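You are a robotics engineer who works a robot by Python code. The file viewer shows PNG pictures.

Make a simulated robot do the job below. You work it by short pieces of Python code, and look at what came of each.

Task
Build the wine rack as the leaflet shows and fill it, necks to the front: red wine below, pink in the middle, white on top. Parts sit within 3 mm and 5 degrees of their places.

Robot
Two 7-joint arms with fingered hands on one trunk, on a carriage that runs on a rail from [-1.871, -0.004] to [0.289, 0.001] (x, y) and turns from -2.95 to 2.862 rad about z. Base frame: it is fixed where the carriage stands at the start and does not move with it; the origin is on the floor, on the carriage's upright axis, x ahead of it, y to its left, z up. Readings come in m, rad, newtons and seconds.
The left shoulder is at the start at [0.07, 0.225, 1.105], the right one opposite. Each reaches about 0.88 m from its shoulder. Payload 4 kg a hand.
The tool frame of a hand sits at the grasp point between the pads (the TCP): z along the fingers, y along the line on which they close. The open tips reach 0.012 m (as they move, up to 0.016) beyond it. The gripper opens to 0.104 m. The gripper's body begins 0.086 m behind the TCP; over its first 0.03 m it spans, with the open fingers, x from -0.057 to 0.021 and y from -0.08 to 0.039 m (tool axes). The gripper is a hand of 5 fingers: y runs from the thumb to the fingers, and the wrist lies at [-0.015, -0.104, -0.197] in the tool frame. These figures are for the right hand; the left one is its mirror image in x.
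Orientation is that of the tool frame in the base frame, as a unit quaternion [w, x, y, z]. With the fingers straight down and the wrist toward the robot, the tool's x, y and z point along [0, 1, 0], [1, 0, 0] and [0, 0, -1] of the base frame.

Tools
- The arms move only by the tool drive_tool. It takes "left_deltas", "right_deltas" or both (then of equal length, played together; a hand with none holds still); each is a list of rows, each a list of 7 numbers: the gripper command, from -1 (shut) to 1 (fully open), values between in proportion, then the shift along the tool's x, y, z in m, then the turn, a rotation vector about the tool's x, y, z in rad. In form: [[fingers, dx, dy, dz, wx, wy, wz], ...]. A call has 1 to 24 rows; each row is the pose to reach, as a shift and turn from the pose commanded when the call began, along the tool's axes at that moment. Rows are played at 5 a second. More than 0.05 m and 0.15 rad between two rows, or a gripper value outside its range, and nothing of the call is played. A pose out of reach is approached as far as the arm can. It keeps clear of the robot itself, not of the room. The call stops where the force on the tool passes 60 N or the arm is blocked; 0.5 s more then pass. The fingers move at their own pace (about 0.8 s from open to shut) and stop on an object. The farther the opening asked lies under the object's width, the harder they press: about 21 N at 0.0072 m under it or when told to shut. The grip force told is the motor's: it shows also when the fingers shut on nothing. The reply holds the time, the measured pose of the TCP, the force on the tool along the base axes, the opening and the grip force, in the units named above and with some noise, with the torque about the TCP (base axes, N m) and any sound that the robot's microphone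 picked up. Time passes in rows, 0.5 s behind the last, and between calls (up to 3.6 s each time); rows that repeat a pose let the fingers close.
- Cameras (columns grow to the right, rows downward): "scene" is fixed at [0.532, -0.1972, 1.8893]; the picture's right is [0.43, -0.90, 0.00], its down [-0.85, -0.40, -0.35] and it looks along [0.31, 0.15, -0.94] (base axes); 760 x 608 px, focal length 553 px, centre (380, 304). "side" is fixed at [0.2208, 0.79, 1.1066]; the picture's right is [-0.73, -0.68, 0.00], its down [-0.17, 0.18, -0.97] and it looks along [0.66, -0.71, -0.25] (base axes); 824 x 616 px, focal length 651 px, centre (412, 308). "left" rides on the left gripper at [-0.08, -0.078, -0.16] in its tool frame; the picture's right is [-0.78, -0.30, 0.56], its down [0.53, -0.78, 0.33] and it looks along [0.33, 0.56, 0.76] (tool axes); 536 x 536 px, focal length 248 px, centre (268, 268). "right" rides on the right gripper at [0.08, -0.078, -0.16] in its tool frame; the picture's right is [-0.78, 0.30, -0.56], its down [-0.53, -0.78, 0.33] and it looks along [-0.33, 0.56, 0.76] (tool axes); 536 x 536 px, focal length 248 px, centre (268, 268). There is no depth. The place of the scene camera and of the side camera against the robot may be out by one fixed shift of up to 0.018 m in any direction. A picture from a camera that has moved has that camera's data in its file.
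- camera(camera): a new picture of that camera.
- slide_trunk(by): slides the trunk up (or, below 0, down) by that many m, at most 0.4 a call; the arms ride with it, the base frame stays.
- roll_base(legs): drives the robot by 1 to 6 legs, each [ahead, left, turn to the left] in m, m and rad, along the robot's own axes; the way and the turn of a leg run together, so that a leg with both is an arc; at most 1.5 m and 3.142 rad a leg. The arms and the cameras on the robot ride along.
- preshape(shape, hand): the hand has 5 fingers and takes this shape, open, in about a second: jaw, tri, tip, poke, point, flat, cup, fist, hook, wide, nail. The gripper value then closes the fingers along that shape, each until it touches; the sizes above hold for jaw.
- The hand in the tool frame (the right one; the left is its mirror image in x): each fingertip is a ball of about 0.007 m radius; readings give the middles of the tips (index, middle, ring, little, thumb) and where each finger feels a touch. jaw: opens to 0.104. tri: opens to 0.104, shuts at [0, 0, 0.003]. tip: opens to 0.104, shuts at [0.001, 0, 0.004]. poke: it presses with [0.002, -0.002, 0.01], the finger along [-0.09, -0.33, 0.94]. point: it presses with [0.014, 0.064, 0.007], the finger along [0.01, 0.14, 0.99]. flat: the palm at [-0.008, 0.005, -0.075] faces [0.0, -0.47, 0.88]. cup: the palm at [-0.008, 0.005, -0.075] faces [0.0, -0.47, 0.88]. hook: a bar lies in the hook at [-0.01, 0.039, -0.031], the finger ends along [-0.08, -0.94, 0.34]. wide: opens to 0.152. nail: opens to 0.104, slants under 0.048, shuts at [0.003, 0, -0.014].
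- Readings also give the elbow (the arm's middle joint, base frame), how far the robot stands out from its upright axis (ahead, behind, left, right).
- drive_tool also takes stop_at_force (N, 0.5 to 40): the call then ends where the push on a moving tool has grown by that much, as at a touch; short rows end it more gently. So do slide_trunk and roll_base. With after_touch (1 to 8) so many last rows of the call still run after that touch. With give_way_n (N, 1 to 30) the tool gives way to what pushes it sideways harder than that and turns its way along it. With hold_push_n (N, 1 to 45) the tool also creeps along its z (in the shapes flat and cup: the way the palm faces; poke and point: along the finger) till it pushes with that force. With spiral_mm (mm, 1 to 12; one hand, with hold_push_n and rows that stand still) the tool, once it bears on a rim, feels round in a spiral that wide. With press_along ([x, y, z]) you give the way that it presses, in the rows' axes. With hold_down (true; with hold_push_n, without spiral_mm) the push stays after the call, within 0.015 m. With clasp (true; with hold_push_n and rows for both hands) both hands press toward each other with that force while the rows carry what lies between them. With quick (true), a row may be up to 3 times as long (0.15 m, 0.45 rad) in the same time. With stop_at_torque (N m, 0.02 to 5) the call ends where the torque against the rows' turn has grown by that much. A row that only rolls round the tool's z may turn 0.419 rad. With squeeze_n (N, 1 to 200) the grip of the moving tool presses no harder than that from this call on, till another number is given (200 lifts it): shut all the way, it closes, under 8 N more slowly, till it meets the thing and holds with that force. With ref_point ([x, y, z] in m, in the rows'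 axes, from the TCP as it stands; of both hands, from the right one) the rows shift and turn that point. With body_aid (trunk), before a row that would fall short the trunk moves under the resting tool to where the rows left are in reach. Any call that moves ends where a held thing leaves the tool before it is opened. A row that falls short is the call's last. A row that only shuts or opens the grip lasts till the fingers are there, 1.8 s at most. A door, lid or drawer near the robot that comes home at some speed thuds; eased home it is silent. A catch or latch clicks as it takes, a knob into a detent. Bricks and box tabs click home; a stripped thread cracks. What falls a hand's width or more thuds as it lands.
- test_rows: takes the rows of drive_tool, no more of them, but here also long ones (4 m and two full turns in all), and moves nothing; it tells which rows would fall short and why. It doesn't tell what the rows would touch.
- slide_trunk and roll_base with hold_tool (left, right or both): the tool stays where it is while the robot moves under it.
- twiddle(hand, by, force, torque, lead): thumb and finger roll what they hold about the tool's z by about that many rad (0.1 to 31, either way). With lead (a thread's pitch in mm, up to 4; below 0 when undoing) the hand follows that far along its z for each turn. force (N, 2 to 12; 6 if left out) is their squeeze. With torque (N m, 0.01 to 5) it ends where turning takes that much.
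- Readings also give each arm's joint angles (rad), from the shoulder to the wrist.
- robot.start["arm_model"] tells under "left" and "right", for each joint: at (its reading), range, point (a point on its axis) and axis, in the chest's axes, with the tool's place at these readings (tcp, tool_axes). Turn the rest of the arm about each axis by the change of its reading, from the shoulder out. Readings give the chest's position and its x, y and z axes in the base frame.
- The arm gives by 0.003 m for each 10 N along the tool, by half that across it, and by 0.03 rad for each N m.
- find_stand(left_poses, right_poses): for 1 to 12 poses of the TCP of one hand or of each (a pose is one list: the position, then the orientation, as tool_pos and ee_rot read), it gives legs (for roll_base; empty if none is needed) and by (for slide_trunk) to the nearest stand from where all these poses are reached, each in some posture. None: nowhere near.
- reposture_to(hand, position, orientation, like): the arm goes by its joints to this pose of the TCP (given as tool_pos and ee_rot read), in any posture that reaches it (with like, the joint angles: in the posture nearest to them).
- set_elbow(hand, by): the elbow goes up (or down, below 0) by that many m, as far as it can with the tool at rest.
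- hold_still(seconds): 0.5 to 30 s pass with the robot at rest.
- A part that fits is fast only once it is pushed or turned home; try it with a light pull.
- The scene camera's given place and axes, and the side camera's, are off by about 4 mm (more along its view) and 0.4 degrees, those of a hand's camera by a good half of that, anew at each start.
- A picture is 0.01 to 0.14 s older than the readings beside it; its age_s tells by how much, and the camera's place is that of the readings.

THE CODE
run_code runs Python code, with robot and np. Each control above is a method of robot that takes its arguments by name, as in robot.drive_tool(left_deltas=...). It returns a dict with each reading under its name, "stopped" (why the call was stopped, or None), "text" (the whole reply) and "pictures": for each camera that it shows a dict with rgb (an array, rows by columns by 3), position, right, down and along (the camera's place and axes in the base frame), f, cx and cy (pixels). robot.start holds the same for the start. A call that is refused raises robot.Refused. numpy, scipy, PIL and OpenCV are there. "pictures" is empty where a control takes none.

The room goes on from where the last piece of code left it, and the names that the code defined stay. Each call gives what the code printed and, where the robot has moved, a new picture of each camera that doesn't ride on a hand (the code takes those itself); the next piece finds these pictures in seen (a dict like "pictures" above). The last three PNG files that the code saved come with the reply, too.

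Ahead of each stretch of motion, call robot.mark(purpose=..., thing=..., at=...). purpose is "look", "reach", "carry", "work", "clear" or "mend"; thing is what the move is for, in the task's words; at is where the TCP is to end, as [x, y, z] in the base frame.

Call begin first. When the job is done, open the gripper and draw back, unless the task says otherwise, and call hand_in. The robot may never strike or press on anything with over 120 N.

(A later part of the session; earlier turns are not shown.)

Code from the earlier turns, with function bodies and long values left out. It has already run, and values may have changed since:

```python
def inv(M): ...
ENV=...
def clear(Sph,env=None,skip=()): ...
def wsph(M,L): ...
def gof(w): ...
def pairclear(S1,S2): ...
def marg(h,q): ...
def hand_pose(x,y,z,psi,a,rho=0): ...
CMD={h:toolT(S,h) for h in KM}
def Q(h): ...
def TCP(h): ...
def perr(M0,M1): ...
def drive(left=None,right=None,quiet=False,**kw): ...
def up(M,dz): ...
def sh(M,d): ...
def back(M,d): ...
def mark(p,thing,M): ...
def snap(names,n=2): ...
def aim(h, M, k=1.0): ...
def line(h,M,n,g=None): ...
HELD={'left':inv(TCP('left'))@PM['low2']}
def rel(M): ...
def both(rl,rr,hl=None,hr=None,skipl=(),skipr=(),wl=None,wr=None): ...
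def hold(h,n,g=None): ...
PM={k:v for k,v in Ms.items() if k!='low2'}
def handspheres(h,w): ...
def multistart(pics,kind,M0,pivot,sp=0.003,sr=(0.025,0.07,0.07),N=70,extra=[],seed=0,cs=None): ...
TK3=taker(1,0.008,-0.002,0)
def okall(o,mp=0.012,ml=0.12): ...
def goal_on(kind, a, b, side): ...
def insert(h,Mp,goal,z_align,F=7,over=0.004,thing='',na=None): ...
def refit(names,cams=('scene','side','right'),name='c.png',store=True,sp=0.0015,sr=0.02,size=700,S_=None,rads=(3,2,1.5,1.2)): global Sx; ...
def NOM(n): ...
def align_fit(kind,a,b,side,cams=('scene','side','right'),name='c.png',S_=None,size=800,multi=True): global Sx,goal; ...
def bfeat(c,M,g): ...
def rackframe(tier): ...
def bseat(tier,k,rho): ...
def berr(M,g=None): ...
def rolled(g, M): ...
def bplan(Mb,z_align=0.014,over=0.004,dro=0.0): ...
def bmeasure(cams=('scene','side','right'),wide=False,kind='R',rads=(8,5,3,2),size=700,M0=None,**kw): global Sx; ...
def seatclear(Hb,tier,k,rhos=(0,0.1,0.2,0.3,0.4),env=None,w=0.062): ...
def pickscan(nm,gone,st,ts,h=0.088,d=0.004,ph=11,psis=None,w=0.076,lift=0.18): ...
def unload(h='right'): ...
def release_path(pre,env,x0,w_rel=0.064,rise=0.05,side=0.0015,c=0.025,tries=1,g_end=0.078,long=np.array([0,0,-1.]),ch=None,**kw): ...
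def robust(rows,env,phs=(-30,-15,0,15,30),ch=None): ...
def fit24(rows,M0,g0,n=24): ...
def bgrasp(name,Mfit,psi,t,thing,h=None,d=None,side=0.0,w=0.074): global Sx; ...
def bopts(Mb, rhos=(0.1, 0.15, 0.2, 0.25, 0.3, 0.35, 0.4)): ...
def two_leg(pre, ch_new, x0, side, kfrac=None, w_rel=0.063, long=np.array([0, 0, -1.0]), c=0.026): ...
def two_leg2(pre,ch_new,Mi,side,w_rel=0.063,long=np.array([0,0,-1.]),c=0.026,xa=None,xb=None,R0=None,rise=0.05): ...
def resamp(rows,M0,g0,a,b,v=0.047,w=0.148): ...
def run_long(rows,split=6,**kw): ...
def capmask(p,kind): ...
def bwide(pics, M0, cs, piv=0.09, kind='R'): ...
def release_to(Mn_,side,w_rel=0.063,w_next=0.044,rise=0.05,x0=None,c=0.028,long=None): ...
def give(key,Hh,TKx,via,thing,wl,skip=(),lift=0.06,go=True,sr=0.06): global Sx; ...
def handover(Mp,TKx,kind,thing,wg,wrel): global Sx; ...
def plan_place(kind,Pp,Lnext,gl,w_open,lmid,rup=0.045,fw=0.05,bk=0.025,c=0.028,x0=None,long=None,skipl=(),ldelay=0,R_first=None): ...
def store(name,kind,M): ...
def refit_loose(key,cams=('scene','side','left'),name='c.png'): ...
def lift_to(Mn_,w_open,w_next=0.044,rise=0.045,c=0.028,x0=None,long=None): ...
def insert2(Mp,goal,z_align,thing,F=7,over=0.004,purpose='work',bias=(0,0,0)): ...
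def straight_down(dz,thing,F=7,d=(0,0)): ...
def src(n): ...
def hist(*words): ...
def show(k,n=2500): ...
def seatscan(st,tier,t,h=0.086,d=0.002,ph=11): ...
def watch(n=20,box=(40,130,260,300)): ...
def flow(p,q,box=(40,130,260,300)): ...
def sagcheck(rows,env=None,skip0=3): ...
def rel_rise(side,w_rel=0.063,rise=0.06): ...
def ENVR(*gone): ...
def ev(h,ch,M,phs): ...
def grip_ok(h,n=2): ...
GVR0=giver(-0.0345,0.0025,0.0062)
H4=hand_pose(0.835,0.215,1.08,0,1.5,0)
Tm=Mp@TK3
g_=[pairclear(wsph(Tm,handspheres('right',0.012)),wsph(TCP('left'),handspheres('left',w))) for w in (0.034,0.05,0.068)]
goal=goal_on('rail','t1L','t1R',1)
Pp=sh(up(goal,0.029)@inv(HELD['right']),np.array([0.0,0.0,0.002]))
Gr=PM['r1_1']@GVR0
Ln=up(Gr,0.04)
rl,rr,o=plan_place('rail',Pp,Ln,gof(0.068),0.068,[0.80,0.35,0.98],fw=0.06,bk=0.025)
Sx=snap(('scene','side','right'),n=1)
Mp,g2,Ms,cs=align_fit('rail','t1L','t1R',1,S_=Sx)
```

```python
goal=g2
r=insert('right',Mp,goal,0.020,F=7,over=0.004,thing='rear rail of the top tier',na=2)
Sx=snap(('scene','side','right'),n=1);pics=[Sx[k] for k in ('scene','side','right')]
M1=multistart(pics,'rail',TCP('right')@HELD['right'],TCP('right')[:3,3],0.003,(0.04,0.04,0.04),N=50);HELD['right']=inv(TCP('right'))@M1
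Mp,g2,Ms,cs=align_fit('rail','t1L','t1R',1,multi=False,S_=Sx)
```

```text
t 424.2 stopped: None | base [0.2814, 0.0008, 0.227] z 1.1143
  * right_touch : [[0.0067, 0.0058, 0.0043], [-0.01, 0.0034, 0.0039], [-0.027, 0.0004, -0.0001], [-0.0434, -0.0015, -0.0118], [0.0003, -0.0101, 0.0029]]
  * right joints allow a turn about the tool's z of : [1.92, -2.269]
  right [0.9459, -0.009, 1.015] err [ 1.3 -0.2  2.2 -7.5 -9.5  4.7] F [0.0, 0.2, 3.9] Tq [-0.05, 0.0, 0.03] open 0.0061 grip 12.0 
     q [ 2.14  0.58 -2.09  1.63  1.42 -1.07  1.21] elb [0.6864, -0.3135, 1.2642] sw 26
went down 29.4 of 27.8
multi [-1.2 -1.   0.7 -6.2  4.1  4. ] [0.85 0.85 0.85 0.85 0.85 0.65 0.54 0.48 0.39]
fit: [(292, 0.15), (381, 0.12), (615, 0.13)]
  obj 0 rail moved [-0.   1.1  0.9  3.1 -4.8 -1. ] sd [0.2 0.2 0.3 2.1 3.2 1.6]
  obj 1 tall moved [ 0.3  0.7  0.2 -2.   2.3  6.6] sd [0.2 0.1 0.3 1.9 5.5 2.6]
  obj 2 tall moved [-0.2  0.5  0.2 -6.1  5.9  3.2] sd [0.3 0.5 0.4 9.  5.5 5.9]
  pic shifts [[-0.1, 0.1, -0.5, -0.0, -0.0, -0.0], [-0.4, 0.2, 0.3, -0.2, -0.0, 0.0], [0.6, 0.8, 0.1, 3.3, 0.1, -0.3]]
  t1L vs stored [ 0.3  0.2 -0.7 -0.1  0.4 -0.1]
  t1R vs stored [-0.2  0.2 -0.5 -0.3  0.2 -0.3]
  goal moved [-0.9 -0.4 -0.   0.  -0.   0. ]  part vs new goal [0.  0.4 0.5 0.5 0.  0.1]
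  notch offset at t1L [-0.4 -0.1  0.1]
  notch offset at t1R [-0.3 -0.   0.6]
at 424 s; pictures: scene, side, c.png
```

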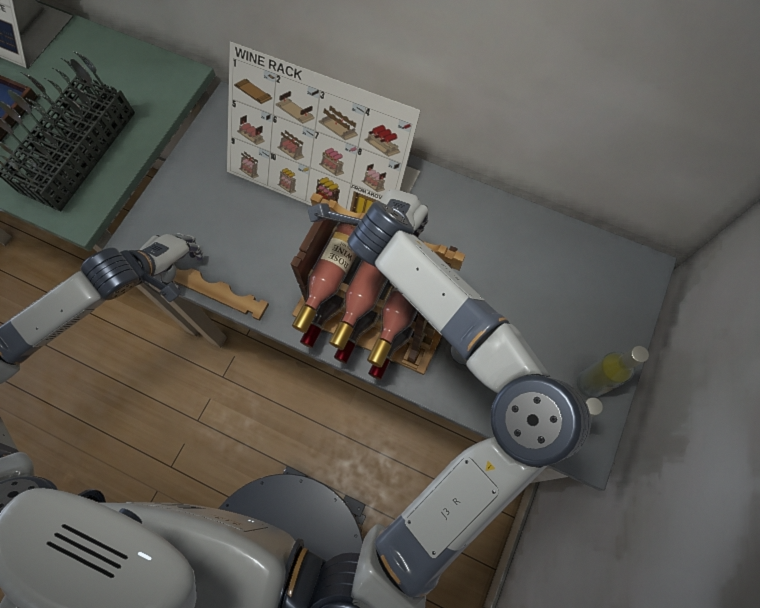

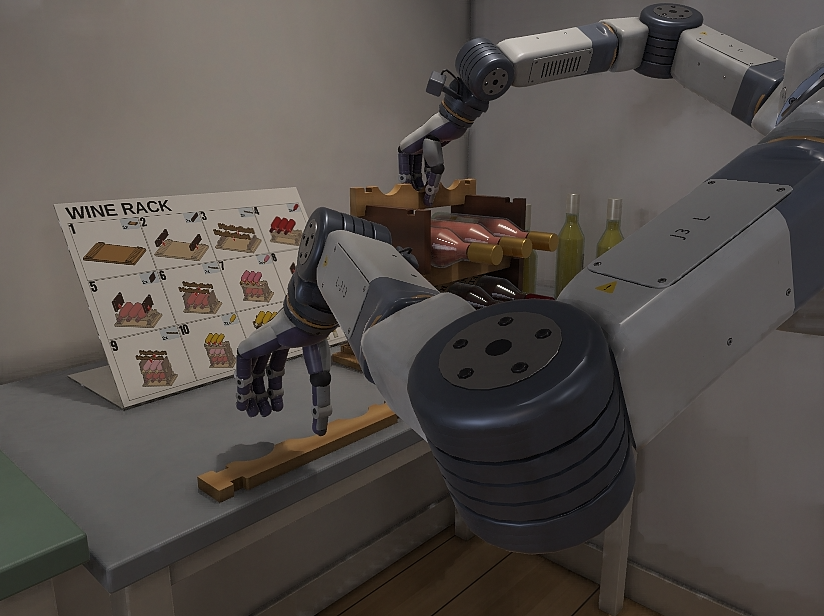

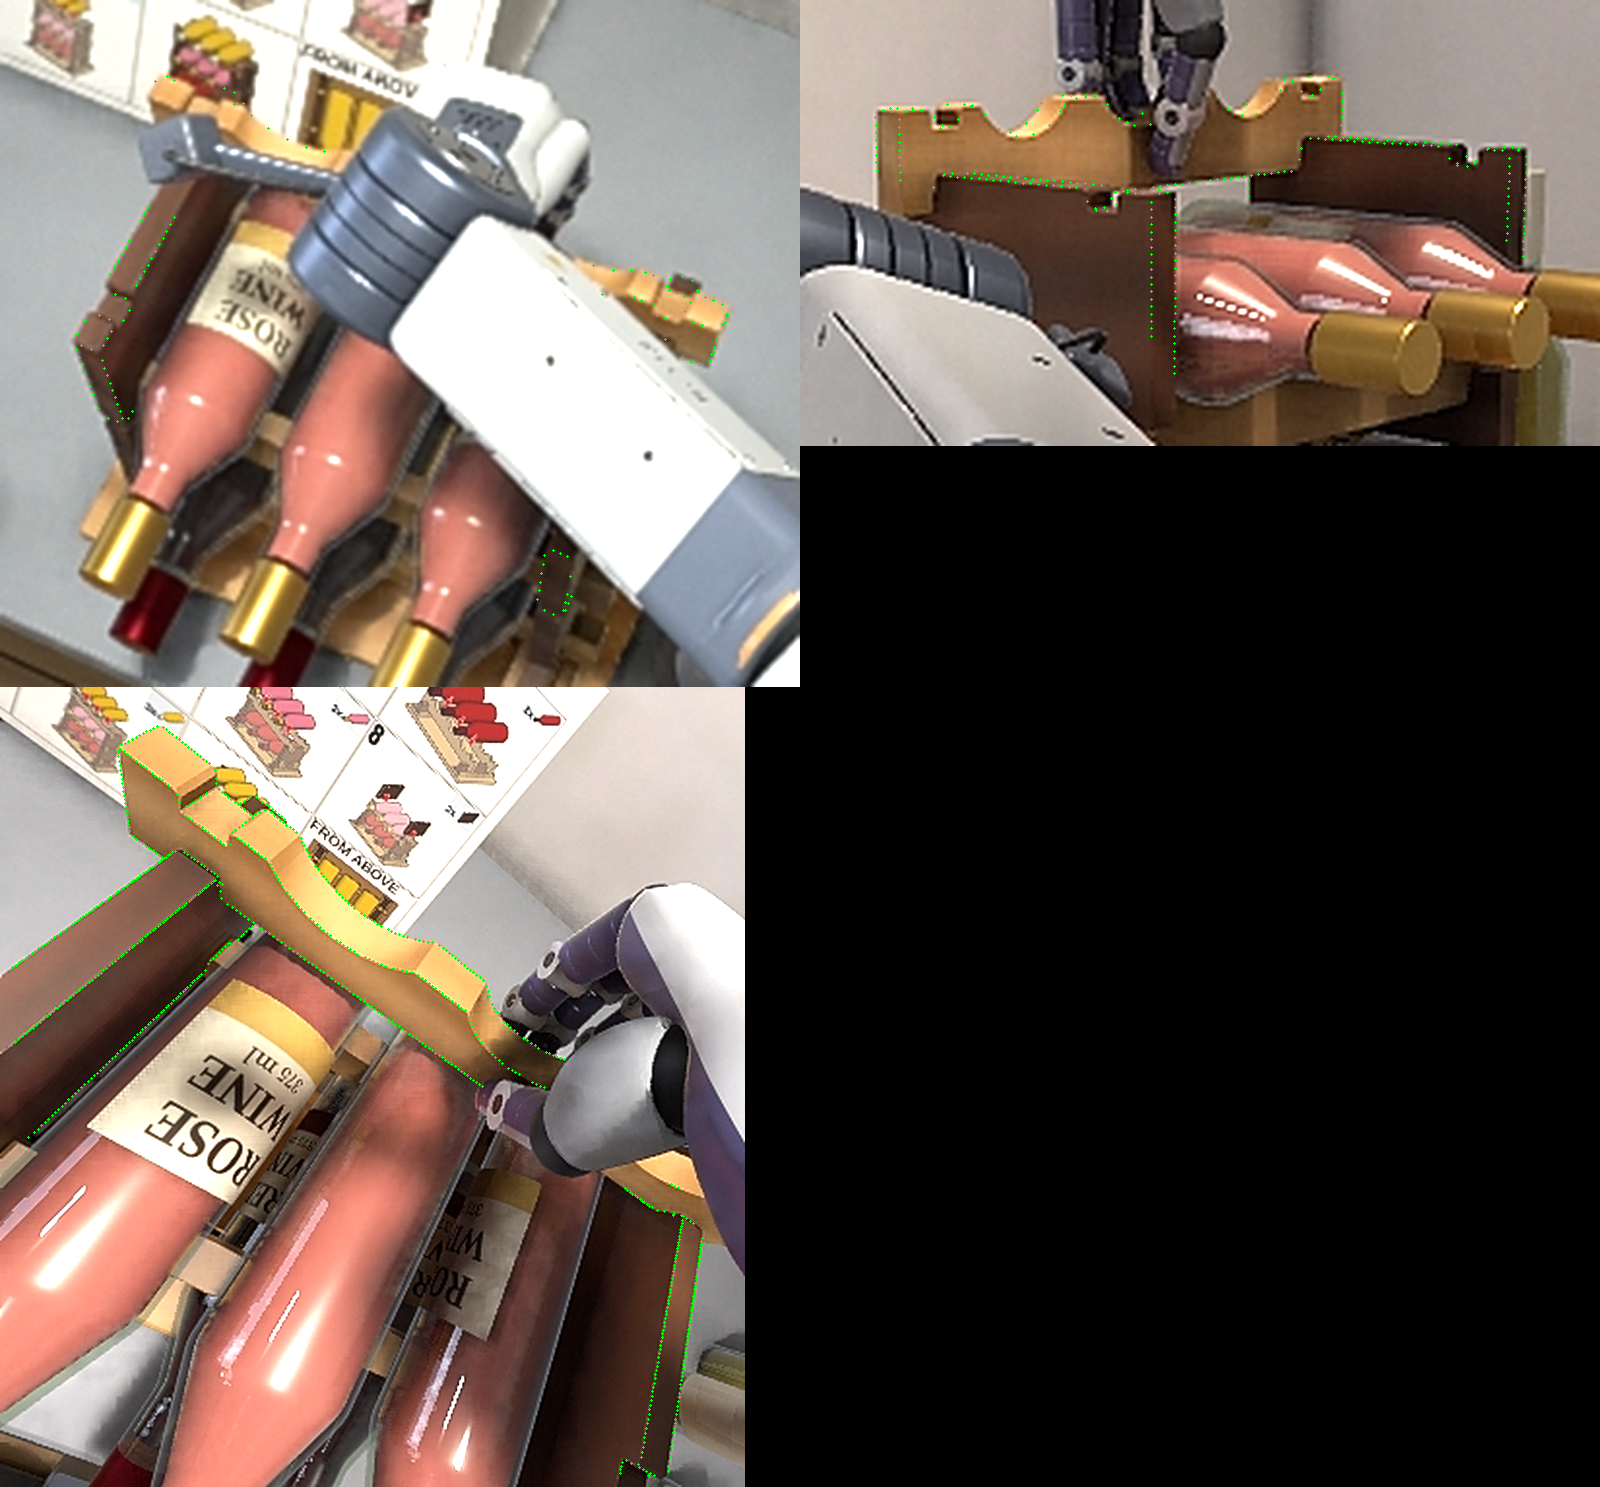

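```python
store('r2B','rail',Mp);print(rel(inv(NOM('r2B'))@Mp))
Mn=refit_loose('r1_1')
Gr=Mn@GVR0;Gc=aim('left',sh(Gr,np.array([0.0005,0.0003,0])),0.7)
H4=hand_pose(0.83,0.215,1.085,0,1.5,0);Tw=back(H4@TK3,0.062);rr=lift_to(Tw,0.036,rise=0.04)
rl=hold('left',2)+line('left',Gc,5)+[(Gc,-1.0)]*8
o=both(rl,rr,skipl=('r1_1','table'),wl=0.068);ce=[int(clear(a[1])[0]*1000) for a in o[1]];print(okall(o),ce,len(rr),len(rl))
assert okall(o) and min(ce)>=6
mark('reach','front rail of the top tier',Gr)
r=drive(left=rl,right=rr);HELD.pop('right',None);print(grip_ok('left'),np.round(perr(Gr,TCP('left')),1))
Ms,cs=refit(('r2B','t1R','t1L'),name='d.png',size=600)
Mn=refit_loose('r1_1',cams=('side','left'),name='e.png')
rl=give('r1_1',H4,TK3,[0.80,0.385,1.075,0.62],'front rail of the top tier',0.036,sr=0.05,go=False)
```

```text
[-1.4  1.1  1.   0.5  0.1  0. ]
fit: [(324, 0.16), (452, 0.13), (485, 0.13)]
  obj 0 rail moved [ 0.1  0.1 -0.4  1.6  3.2  1.3] sd [0.3 0.2 0.3 1.4 4.3 1.2]
  pic shifts [[-0.0, -0.0, -0.8, 0.0, -0.1, -0.2], [-0.8, 0.4, 0.3, -0.1, -0.0, 0.1], [-0.3, 0.0, 0.7, 2.5, 0.5, 1.3]]
r1_1 moved [-0.1  0.1 -0.4 -0.2  0.1  0.1]
open clear (0.009129021200703927, 'r2B', 40) (0.009005598594229069, 'r2B', 40)
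opt cost 0.403 minclear 0.028 [ 0.003  0.002  0.006 -0.003  0.007  0.006 -0.     0.    -0.001 -0.    -0.   ]
left n 15 err 0.0000 lim 0.63 | hand 0.193 r1F s68 r7 | arm 0.191 r1_1 s9 r6 | q [ 0.69  0.96 -0.86  1.82  0.8  -1.05  0.53] elb [0.38 0.53 0.96]
right n 15 err 0.0000 lim 0.37 | hand 0.009 r2B s40 r3 | arm 0.165 t1R s9 r0 | q [ 2.27 -0.03 -1.87  1.17  1.77 -1.46  1.35] elb [ 0.65 -0.11  1.33]
pair [0.304, 0.304, 0.311, 0.326, 0.346, 0.337, 0.308, 0.28, 0.255, 0.235, 0.224, 0.22, 0.22, 0.22, 0.22]
test: ['every row is in reach']
True [9, 9, 9, 9, 13, 22, 37, 54, 73, 95, 113, 123, 123, 123, 123] 12 15
t 427.7 stopped: None | base [0.2813, 0.0008, 0.227] z 1.1123
  * left_mean force : [1.7, 0.21, 3.84]
  * left_touch : [[-0.0065, 0.0224, 0.0059], [0.0089, 0.0209, 0.0028], None, None, [0.0002, -0.0205, 0.0027]]
  * right_mean force : [0.32, 0.1, 0.11]
  * left joints allow a turn about the tool's z of : [3.316, -1.396]
  * right joints allow a turn about the tool's z of : [0.524, -2.094]
  left [0.7774, 0.3911, 0.7714] err [-0.6 -0.9  2.3  8.5 -1.9  5.8] F [0.9, 0.7, 3.6] Tq [-0.06, -0.11, 0.05] open 0.0365 grip 21.1 
     q [ 0.69  0.96 -0.86  1.84  0.78 -1.07  0.55] elb [0.3769, 0.5314, 0.9613] sw -19
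  right [0.8348, 0.2068, 1.1434] err [ 0.6 -0.2 -1.4 -7.  -7.2  3.1] F [0.8, -0.4, -0.2] Tq [0.0, -0.01, -0.01] open 0.0427 grip 0.0 
     q [ 2.26 -0.03 -1.85  1.17  1.74 -1.48  1.35] elb [0.6551, -0.1164, 1.3239] sw 36
True [1.1 0.6 0.5 5.5 1.  2.9]
fit: [(388, 0.16), (402, 0.21), (422, 0.17)]
  obj 0 rail moved [ 0.3 -0.9 -0.5 -0.3 -4.1  0.2] sd [0.3 0.4 0.3 2.6 8.6 2. ]
  obj 1 tall moved [-0.2  0.1 -0.1 -0.9 -0.9  5. ] sd [0.4 0.3 0.4 6.2 7.2 5.4]
  obj 2 tall moved [-0.1  0.  -0.3 -0.4  0.1 -0.2] sd [0.4 0.3 0.3 4.9 5.5 4.2]
  pic shifts [[-0.4, -0.6, -0.1, -0.1, 0.1, 0.1], [-1.0, 0.0, -0.1, -0.5, 0.1, 0.3], [0.0, -0.3, 0.3, -0.4, 0.0, 0.8]]
r2B vs stored [ 0.9 -0.6 -0.3  0.2  0.   0. ] vs nominal [-0.5  0.6  0.7  0.7  0.1  0.1]
t1R vs stored [-0.2 -0.1 -0.1 -0.   0.3  0.1] vs nominal [-0.4  0.5 -0.7  0.1  0.3  0.2]
t1L vs stored [-0.1 -0.3 -0.  -0.  -0.  -0. ] vs nominal [-1.2  0.5 -0.5  0.1  0.  -0. ]
fit: [(487, 0.16), (347, 0.08)]
  obj 0 rail moved [  1.2   0.8  -0.1   2.1   0.7 -18.3] sd [0.7 0.4 0.5 1.6 4.3 2.1]
  pic shifts [[-1.1, 0.8, 0.3, -0.1, -0.1, -0.1], [0.1, 0.1, 0.2, 3.2, -0.7, 2.8]]
r1_1 moved [-0.8  1.3 -0.1 -0.   0.1 -1. ]
left n 15 err 0.0000 lim 0.23 | hand 0.046 t1L s107 r11 | arm 0.201 table s9 r0 | q [ 0.28  0.34 -0.37  2.18 -0.85 -0.37  1.13] elb [0.38 0.36 0.81]
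right n 15 err 0.0000 lim 0.37 | hand 0.124 r2B s20 r0 | arm 0.268 P2 s1 r0 | q [ 2.25 -0.03 -1.84  1.16  1.74 -1.48  1.35] elb [ 0.65 -0.11  1.32]
pair [0.212, 0.196, 0.178, 0.171, 0.173, 0.176, 0.148, 0.111, 0.075, 0.051, 0.044, 0.041, 0.038, 0.031, 0.022]
test: ['every row is in reach']
[0.354 0.332 0.3   0.258 0.221 0.184 0.147 0.11  0.073 0.049 0.042 0.039 0.036 0.035 0.034]
env [0.059 0.063 0.079 0.082 0.075 0.073 0.081 0.083 0.086 0.081 0.061 0.046 0.047 0.049 0.05 ]
at 428 s; pictures: scene, side, c.png, d.png, e.png
```

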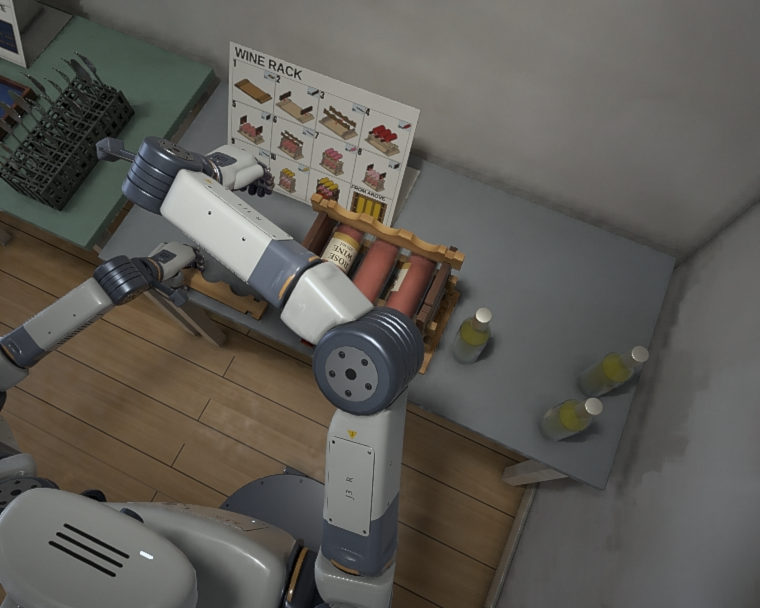

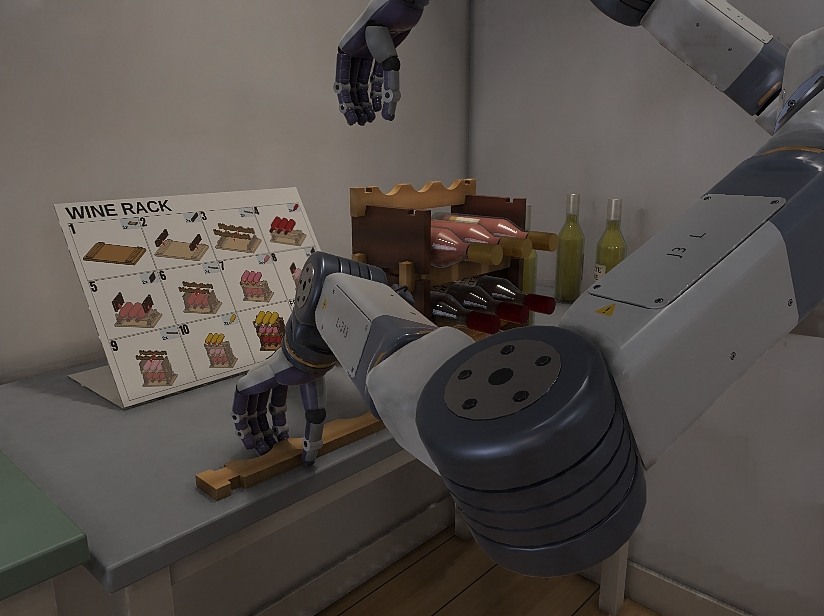

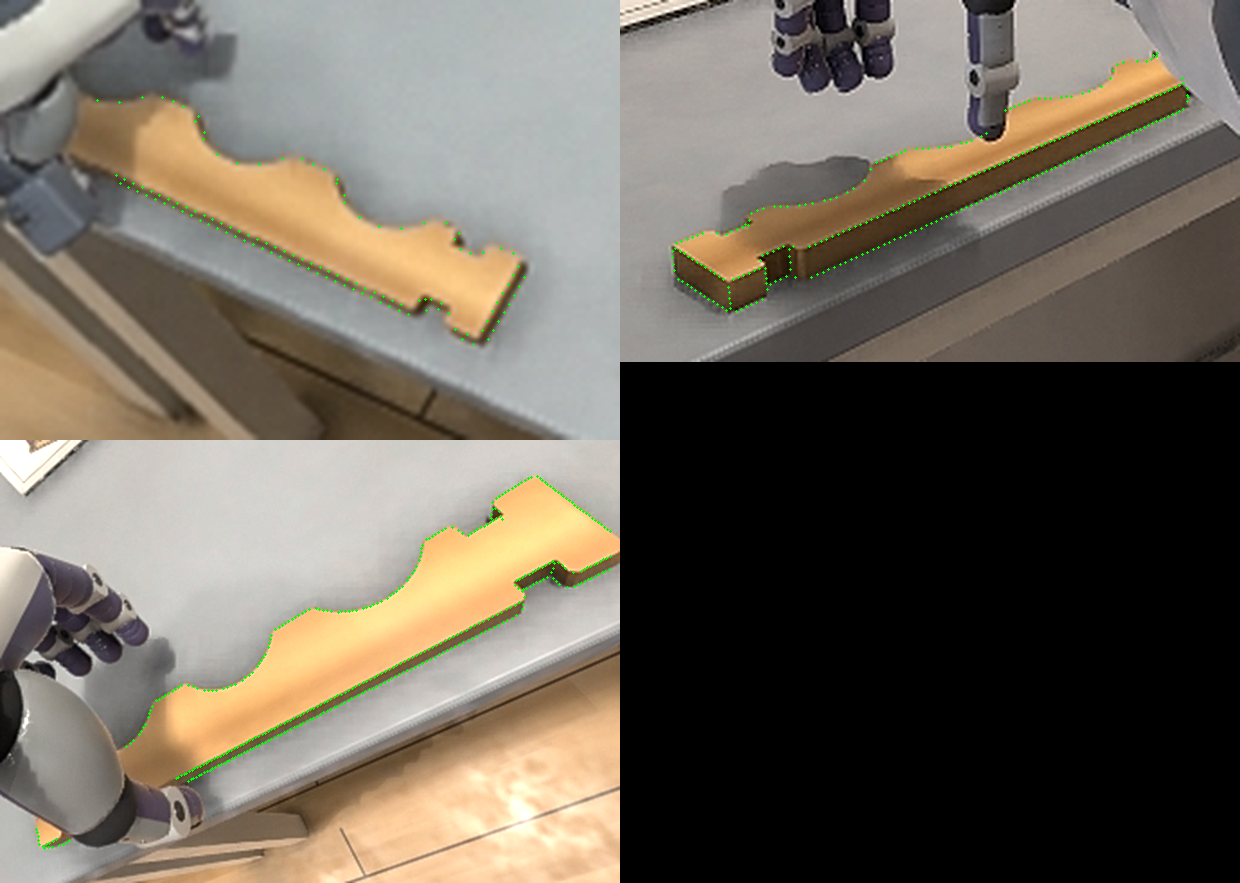

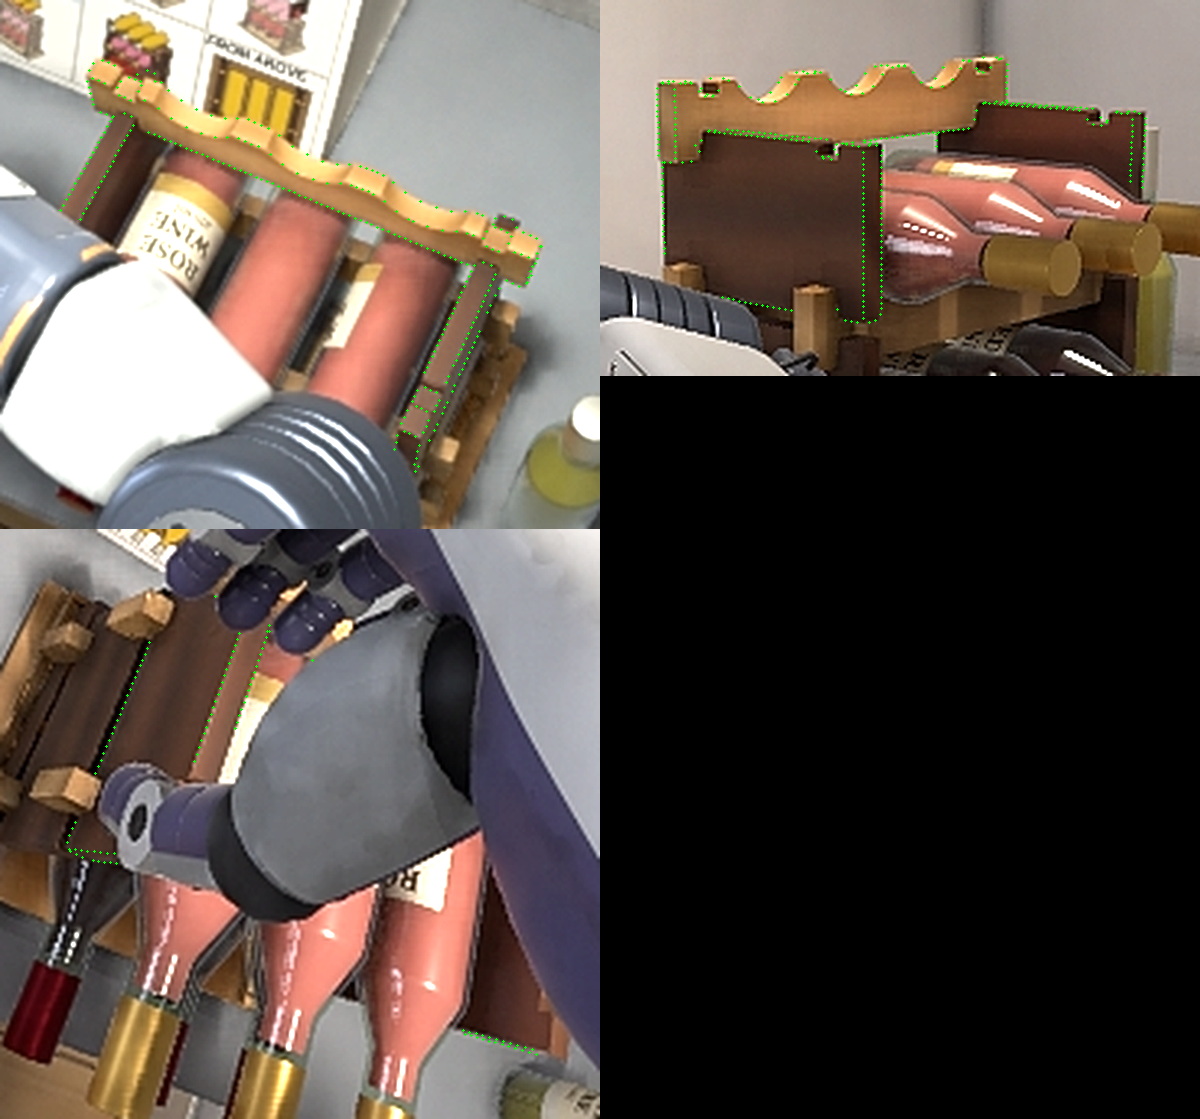

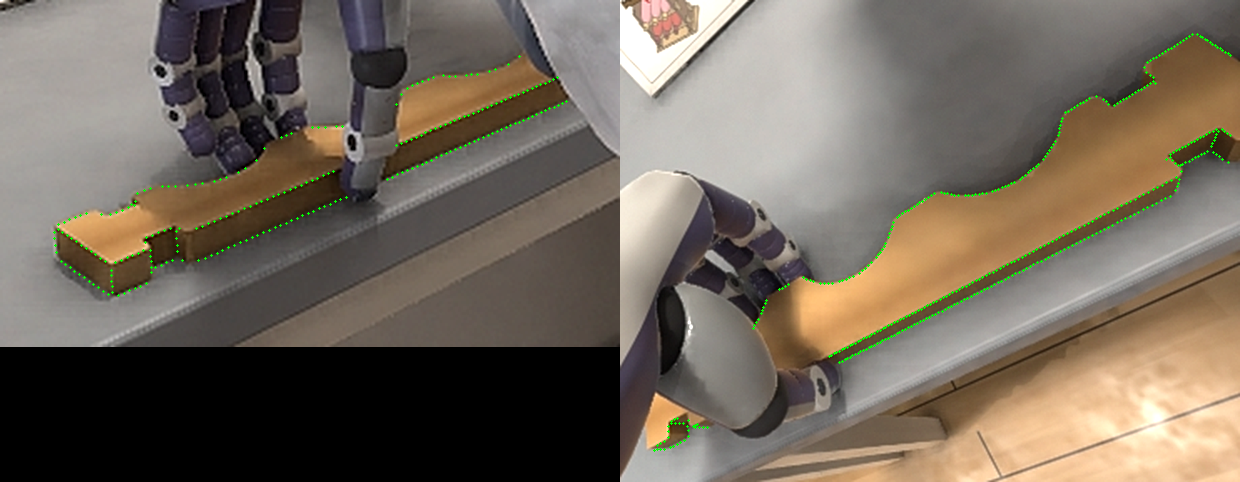

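```python
Mp=give('r1_1',H4,TK3,[0.80,0.385,1.075,0.62],'front rail of the top tier',0.036,sr=0.06)
print(rel(inv(H4)@Mp))
```

```text
left n 15 err 0.0000 lim 0.23 | hand 0.046 t1L s107 r11 | arm 0.201 table s9 r0 | q [ 0.28  0.34 -0.37  2.18 -0.85 -0.37  1.13] elb [0.38 0.36 0.81]
right n 15 err 0.0000 lim 0.37 | hand 0.124 r2B s20 r0 | arm 0.268 P2 s1 r0 | q [ 2.25 -0.03 -1.84  1.16  1.74 -1.48  1.35] elb [ 0.65 -0.11  1.32]
pair [0.212, 0.196, 0.178, 0.171, 0.173, 0.176, 0.148, 0.111, 0.075, 0.051, 0.044, 0.041, 0.038, 0.031, 0.022]
test: ['every row is in reach']
[0.354 0.332 0.3   0.258 0.221 0.184 0.147 0.11  0.073 0.049 0.042 0.039 0.036 0.035 0.034]
env [0.059 0.063 0.079 0.082 0.075 0.073 0.081 0.083 0.086 0.081 0.061 0.046 0.047 0.049 0.05 ]
t 431.3 stopped: None | base [0.2813, 0.0007, 0.227] z 1.113
  * left_touch : [[-0.0059, 0.0215, 0.0042], [0.0088, 0.0212, 0.0046], None, None, [0.0008, -0.0206, 0.0028]]
  * left joints allow a turn about the tool's z of : [2.094, -0.524]
  left [0.8257, 0.2454, 1.0869] err [ 2.2 -4.  -0.9  6.9  1.9  7.3] F [0.1, -0.5, 0.2] Tq [0.03, -0.01, 0.03] open 0.0325 grip 21.5 
     q [ 0.29  0.34 -0.39  2.18 -0.87 -0.39  1.13] elb [0.3827, 0.3633, 0.8061] sw -65
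multi [-1.6 -1.2  1.8 27.6 12.8 30.5] [0.77 0.74 0.69 0.64 0.55 0.43 0.4  0.36 0.29]
fit: [(21, 0.2), (90, 0.22), (273, 0.34), (141, 0.21)]
  moved [ 1.3  0.3 -1.   6.4  4.5  1.2] sd [0.6 0.6 0.6 2.  4.5 1.9]
  change in part frame [ 0.6 -0.2 -0.7 -1.   1.9 -1.8]
[ 4.4 -1.1 -3.2 -1.1  2.4 -2.2]
at 431 s; pictures: scene, side, c.png
```

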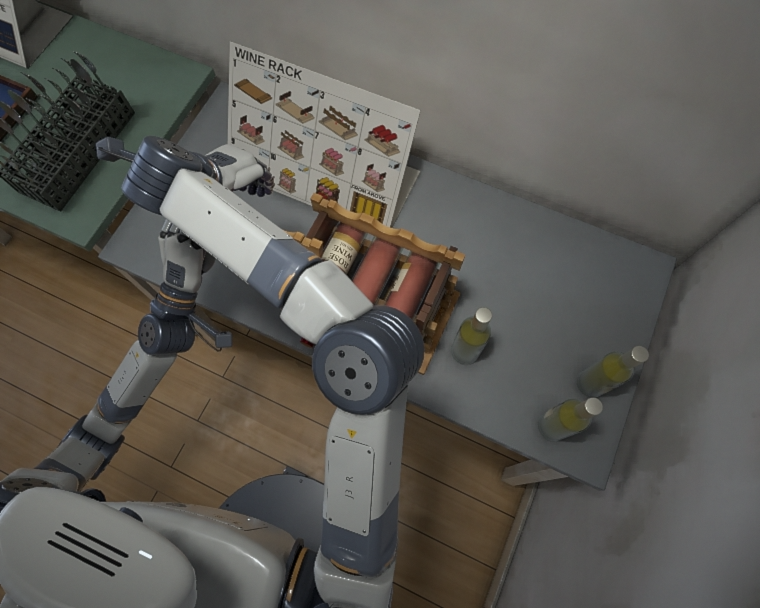

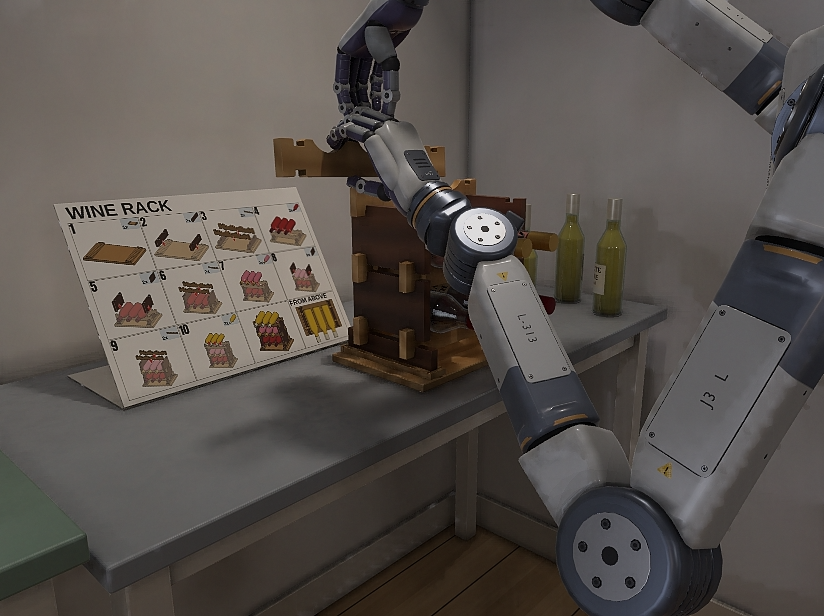

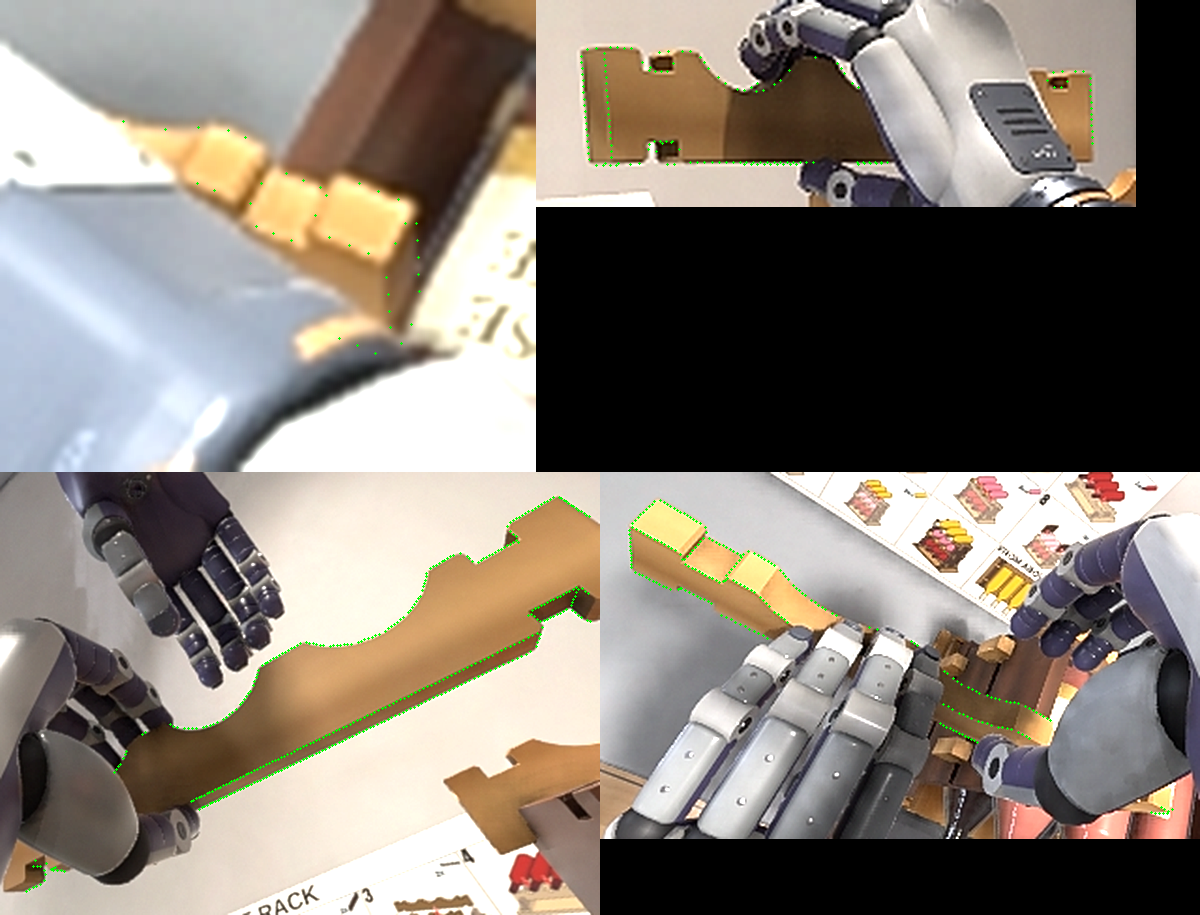

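```python
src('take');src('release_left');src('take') 
Gt=Mp@TK3
print(rel(inv(CMD['right'])@Gt))
print(pairclear(wsph(Gt,handspheres('right',0.043)),wsph(TCP('left'),handspheres('left',0.012))))
print(clear(wsph(Gt,handspheres('right',0.043))))
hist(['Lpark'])
```

```text
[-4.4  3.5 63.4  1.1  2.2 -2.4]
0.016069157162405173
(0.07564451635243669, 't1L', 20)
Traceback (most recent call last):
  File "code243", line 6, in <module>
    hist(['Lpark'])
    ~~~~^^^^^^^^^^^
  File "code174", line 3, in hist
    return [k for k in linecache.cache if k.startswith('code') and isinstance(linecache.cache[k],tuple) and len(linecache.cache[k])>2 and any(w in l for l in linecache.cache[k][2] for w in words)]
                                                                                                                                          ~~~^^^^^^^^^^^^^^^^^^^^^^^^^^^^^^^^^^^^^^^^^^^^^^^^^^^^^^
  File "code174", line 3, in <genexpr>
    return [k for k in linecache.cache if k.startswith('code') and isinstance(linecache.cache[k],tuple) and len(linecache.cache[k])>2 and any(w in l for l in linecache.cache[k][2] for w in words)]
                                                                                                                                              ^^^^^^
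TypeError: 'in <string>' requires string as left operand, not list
at 431 s; pictures: none, as the robot has not moved
```

```python
Mp=handover(Mp,TK3,'rail','front rail of the top tier',0.034,0.068)
```

```text
hand gap 0.015 corr [ -2.7   6.4  12.1 -47.8 -26.5 -35.9]
t 434.9 stopped: None | base [0.2814, 0.0008, 0.227] z 1.1126
  * left_mean force : [0.45, -0.2, -1.53]
  * left_touch : [[-0.0059, 0.0199, 0.0034], [0.0091, 0.0209, 0.003], None, None, [-0.0002, -0.0212, 0.0029]]
  * right_mean force : [-0.53, 0.01, 0.21]
  * right_touch : [[0.0067, 0.0031, 0.0046], [-0.0106, 0.0025, 0.0041], [-0.0269, 0.0006, 0.0005], [-0.0416, -0.001, -0.0122], [0.0002, -0.0103, 0.0037]]
  * right joints allow a turn about the tool's z of : [0.873, -2.443]
  right [0.8315, 0.2013, 1.0817] err [-1.1 -1.2 -0.8 -6.3 -5.7  1.5] F [-0.6, -0.7, 0.1] Tq [0.02, 0.0, 0.05] open 0.0055 grip 11.6 
     q [ 2.18  0.05 -1.88  1.35  1.68 -1.35  1.46] elb [0.6739, -0.1364, 1.3032] sw 34
  left 0.0323 21.6 [0.4, 0.1, -2.4]
released: left 0.068 right 0.0048 12.3 [[0.0073, 0.0034, 0.0059], [-0.0102, 0.0024, 0.0044], [-0.0271, -0.0001, -0.0003], [-0.0419, -0.0017, -0.0126], [0.0005, -0.0111, 0.003]]
multi [ -4.5   1.1   0.3 -16.5  27.    3.4] [0.78 0.77 0.66 0.59 0.51 0.43 0.36 0.34 0.29]
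fit: [(6, 0.09), (124, 0.23), (295, 0.3), (156, 0.19)]
  moved [  1.3   0.1  -0.4   6.3 -10.1   0.6] sd [0.6 0.6 0.6 1.8 3.9 1.9]
  change in part frame [-1.  -0.6  3.2 -0.9  0.1  0.7]
in hand [-2.3  1.4 -0.8 -0.8 -0.  -6.1]
at 436 s; pictures: scene, side, c.png
```

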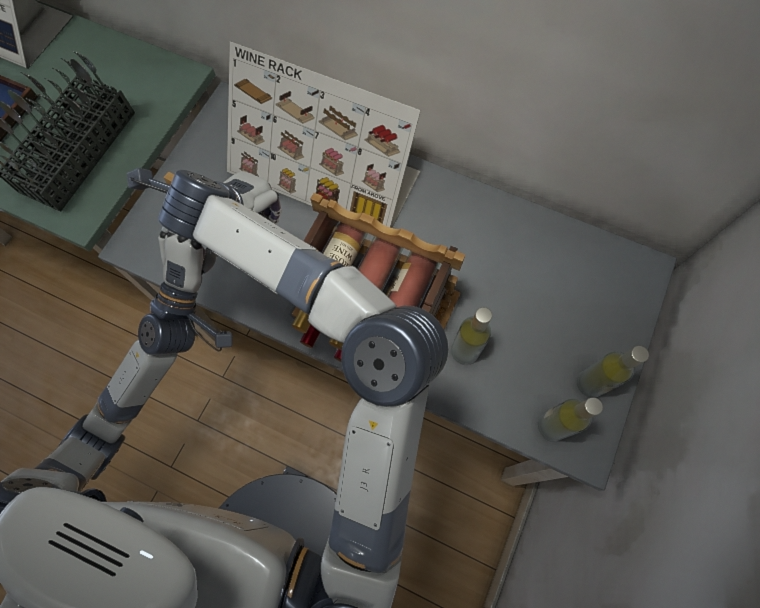

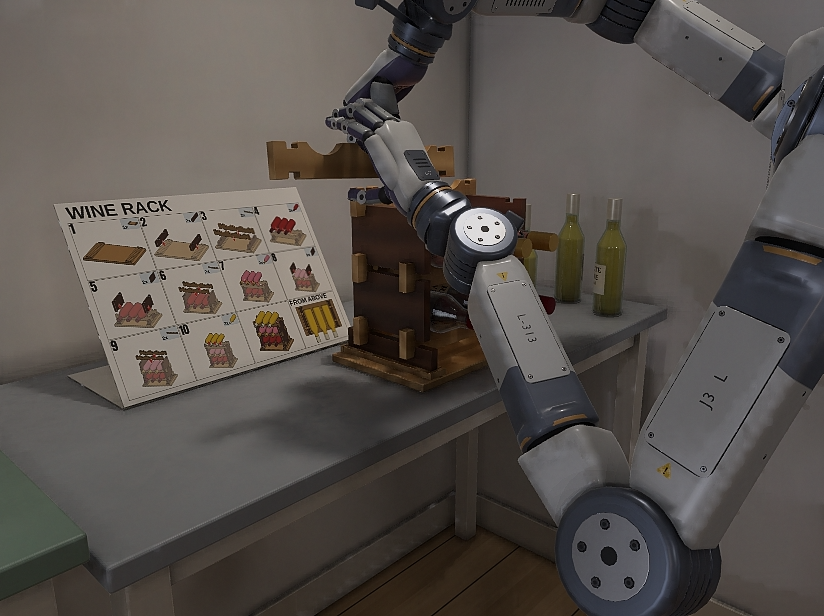

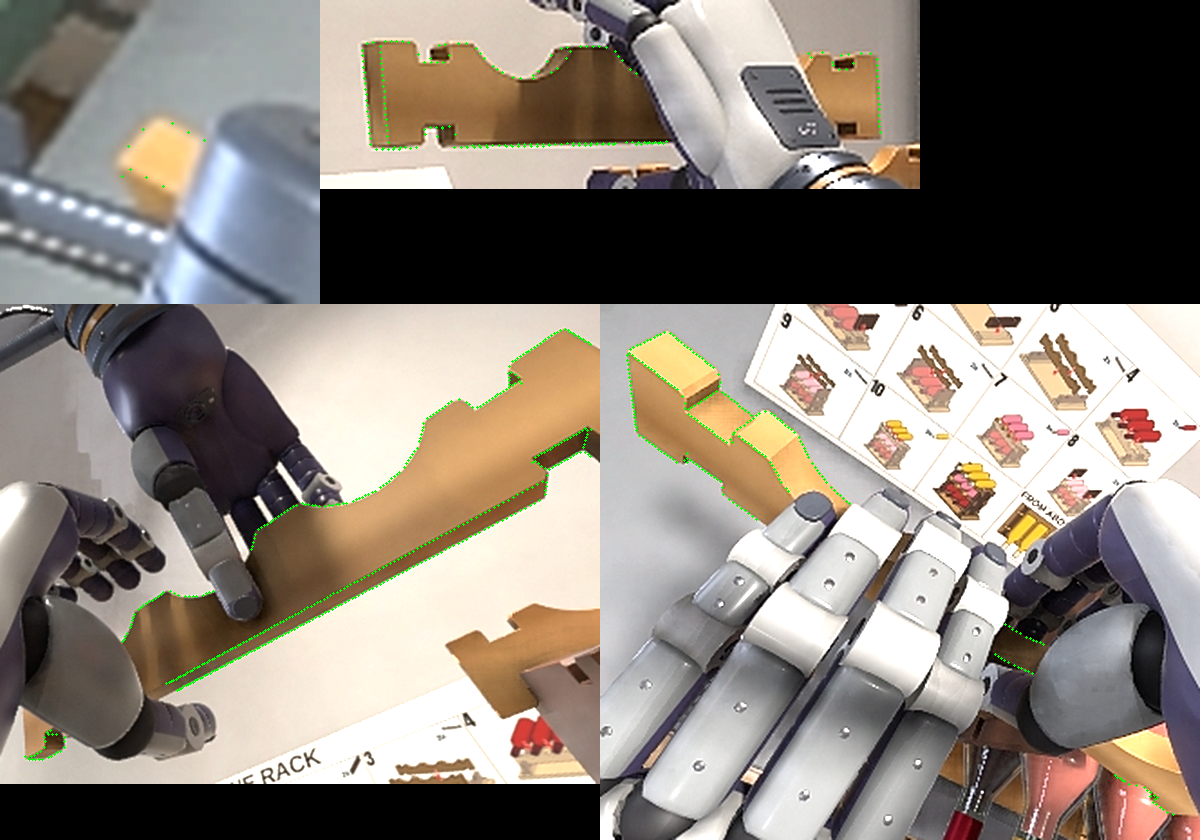

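```python
ks=hist('plan_place');print(ks)
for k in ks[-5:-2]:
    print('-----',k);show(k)
print(robot.start['left_tool_pos'],robot.start['left_ee_rot'],robot.start['left_joints'] if 'left_joints' in robot.start else [k for k in robot.start])
print(Q('left'),CMD['left'])
print(ENV.keys())
```

```text
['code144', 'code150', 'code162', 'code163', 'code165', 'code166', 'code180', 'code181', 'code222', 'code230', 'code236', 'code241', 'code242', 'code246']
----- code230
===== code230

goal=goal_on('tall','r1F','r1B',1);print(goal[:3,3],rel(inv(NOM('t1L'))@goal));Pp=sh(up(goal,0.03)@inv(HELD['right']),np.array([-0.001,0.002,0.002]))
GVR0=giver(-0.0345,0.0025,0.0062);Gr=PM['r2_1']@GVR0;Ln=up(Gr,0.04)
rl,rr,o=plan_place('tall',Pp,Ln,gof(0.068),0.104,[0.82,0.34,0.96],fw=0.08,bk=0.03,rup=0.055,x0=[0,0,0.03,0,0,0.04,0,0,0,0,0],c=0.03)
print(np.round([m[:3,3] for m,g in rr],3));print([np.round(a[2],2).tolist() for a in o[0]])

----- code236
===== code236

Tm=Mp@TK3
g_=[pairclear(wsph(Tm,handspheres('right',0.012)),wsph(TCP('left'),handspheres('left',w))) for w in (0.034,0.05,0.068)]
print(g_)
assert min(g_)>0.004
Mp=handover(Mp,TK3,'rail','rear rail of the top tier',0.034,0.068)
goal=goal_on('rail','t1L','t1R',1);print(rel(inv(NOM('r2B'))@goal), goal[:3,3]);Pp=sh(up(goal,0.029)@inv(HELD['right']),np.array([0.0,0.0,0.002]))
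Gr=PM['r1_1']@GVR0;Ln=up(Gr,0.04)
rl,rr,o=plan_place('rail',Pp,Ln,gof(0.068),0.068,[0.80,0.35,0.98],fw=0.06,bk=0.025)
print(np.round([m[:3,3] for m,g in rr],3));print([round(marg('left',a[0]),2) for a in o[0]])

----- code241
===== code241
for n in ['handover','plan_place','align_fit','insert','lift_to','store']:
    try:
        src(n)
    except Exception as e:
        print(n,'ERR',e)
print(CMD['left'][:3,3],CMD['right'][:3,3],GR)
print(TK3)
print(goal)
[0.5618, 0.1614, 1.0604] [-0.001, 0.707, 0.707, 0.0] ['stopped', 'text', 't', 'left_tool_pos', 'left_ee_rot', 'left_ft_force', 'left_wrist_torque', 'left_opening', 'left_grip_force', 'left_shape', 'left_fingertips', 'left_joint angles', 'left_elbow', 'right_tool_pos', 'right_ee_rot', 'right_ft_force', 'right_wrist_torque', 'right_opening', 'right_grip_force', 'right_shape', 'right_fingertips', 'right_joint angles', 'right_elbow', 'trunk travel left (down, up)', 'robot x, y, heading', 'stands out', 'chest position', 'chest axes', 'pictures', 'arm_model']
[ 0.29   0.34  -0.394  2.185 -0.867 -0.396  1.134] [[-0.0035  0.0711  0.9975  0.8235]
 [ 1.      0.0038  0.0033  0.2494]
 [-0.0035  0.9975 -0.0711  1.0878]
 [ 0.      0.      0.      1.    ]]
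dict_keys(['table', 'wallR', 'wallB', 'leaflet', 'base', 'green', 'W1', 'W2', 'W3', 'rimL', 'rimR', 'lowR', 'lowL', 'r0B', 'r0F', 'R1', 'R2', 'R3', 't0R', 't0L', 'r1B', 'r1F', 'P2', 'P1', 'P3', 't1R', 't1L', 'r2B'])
at 436 s; pictures: none, as the robot has not moved
```

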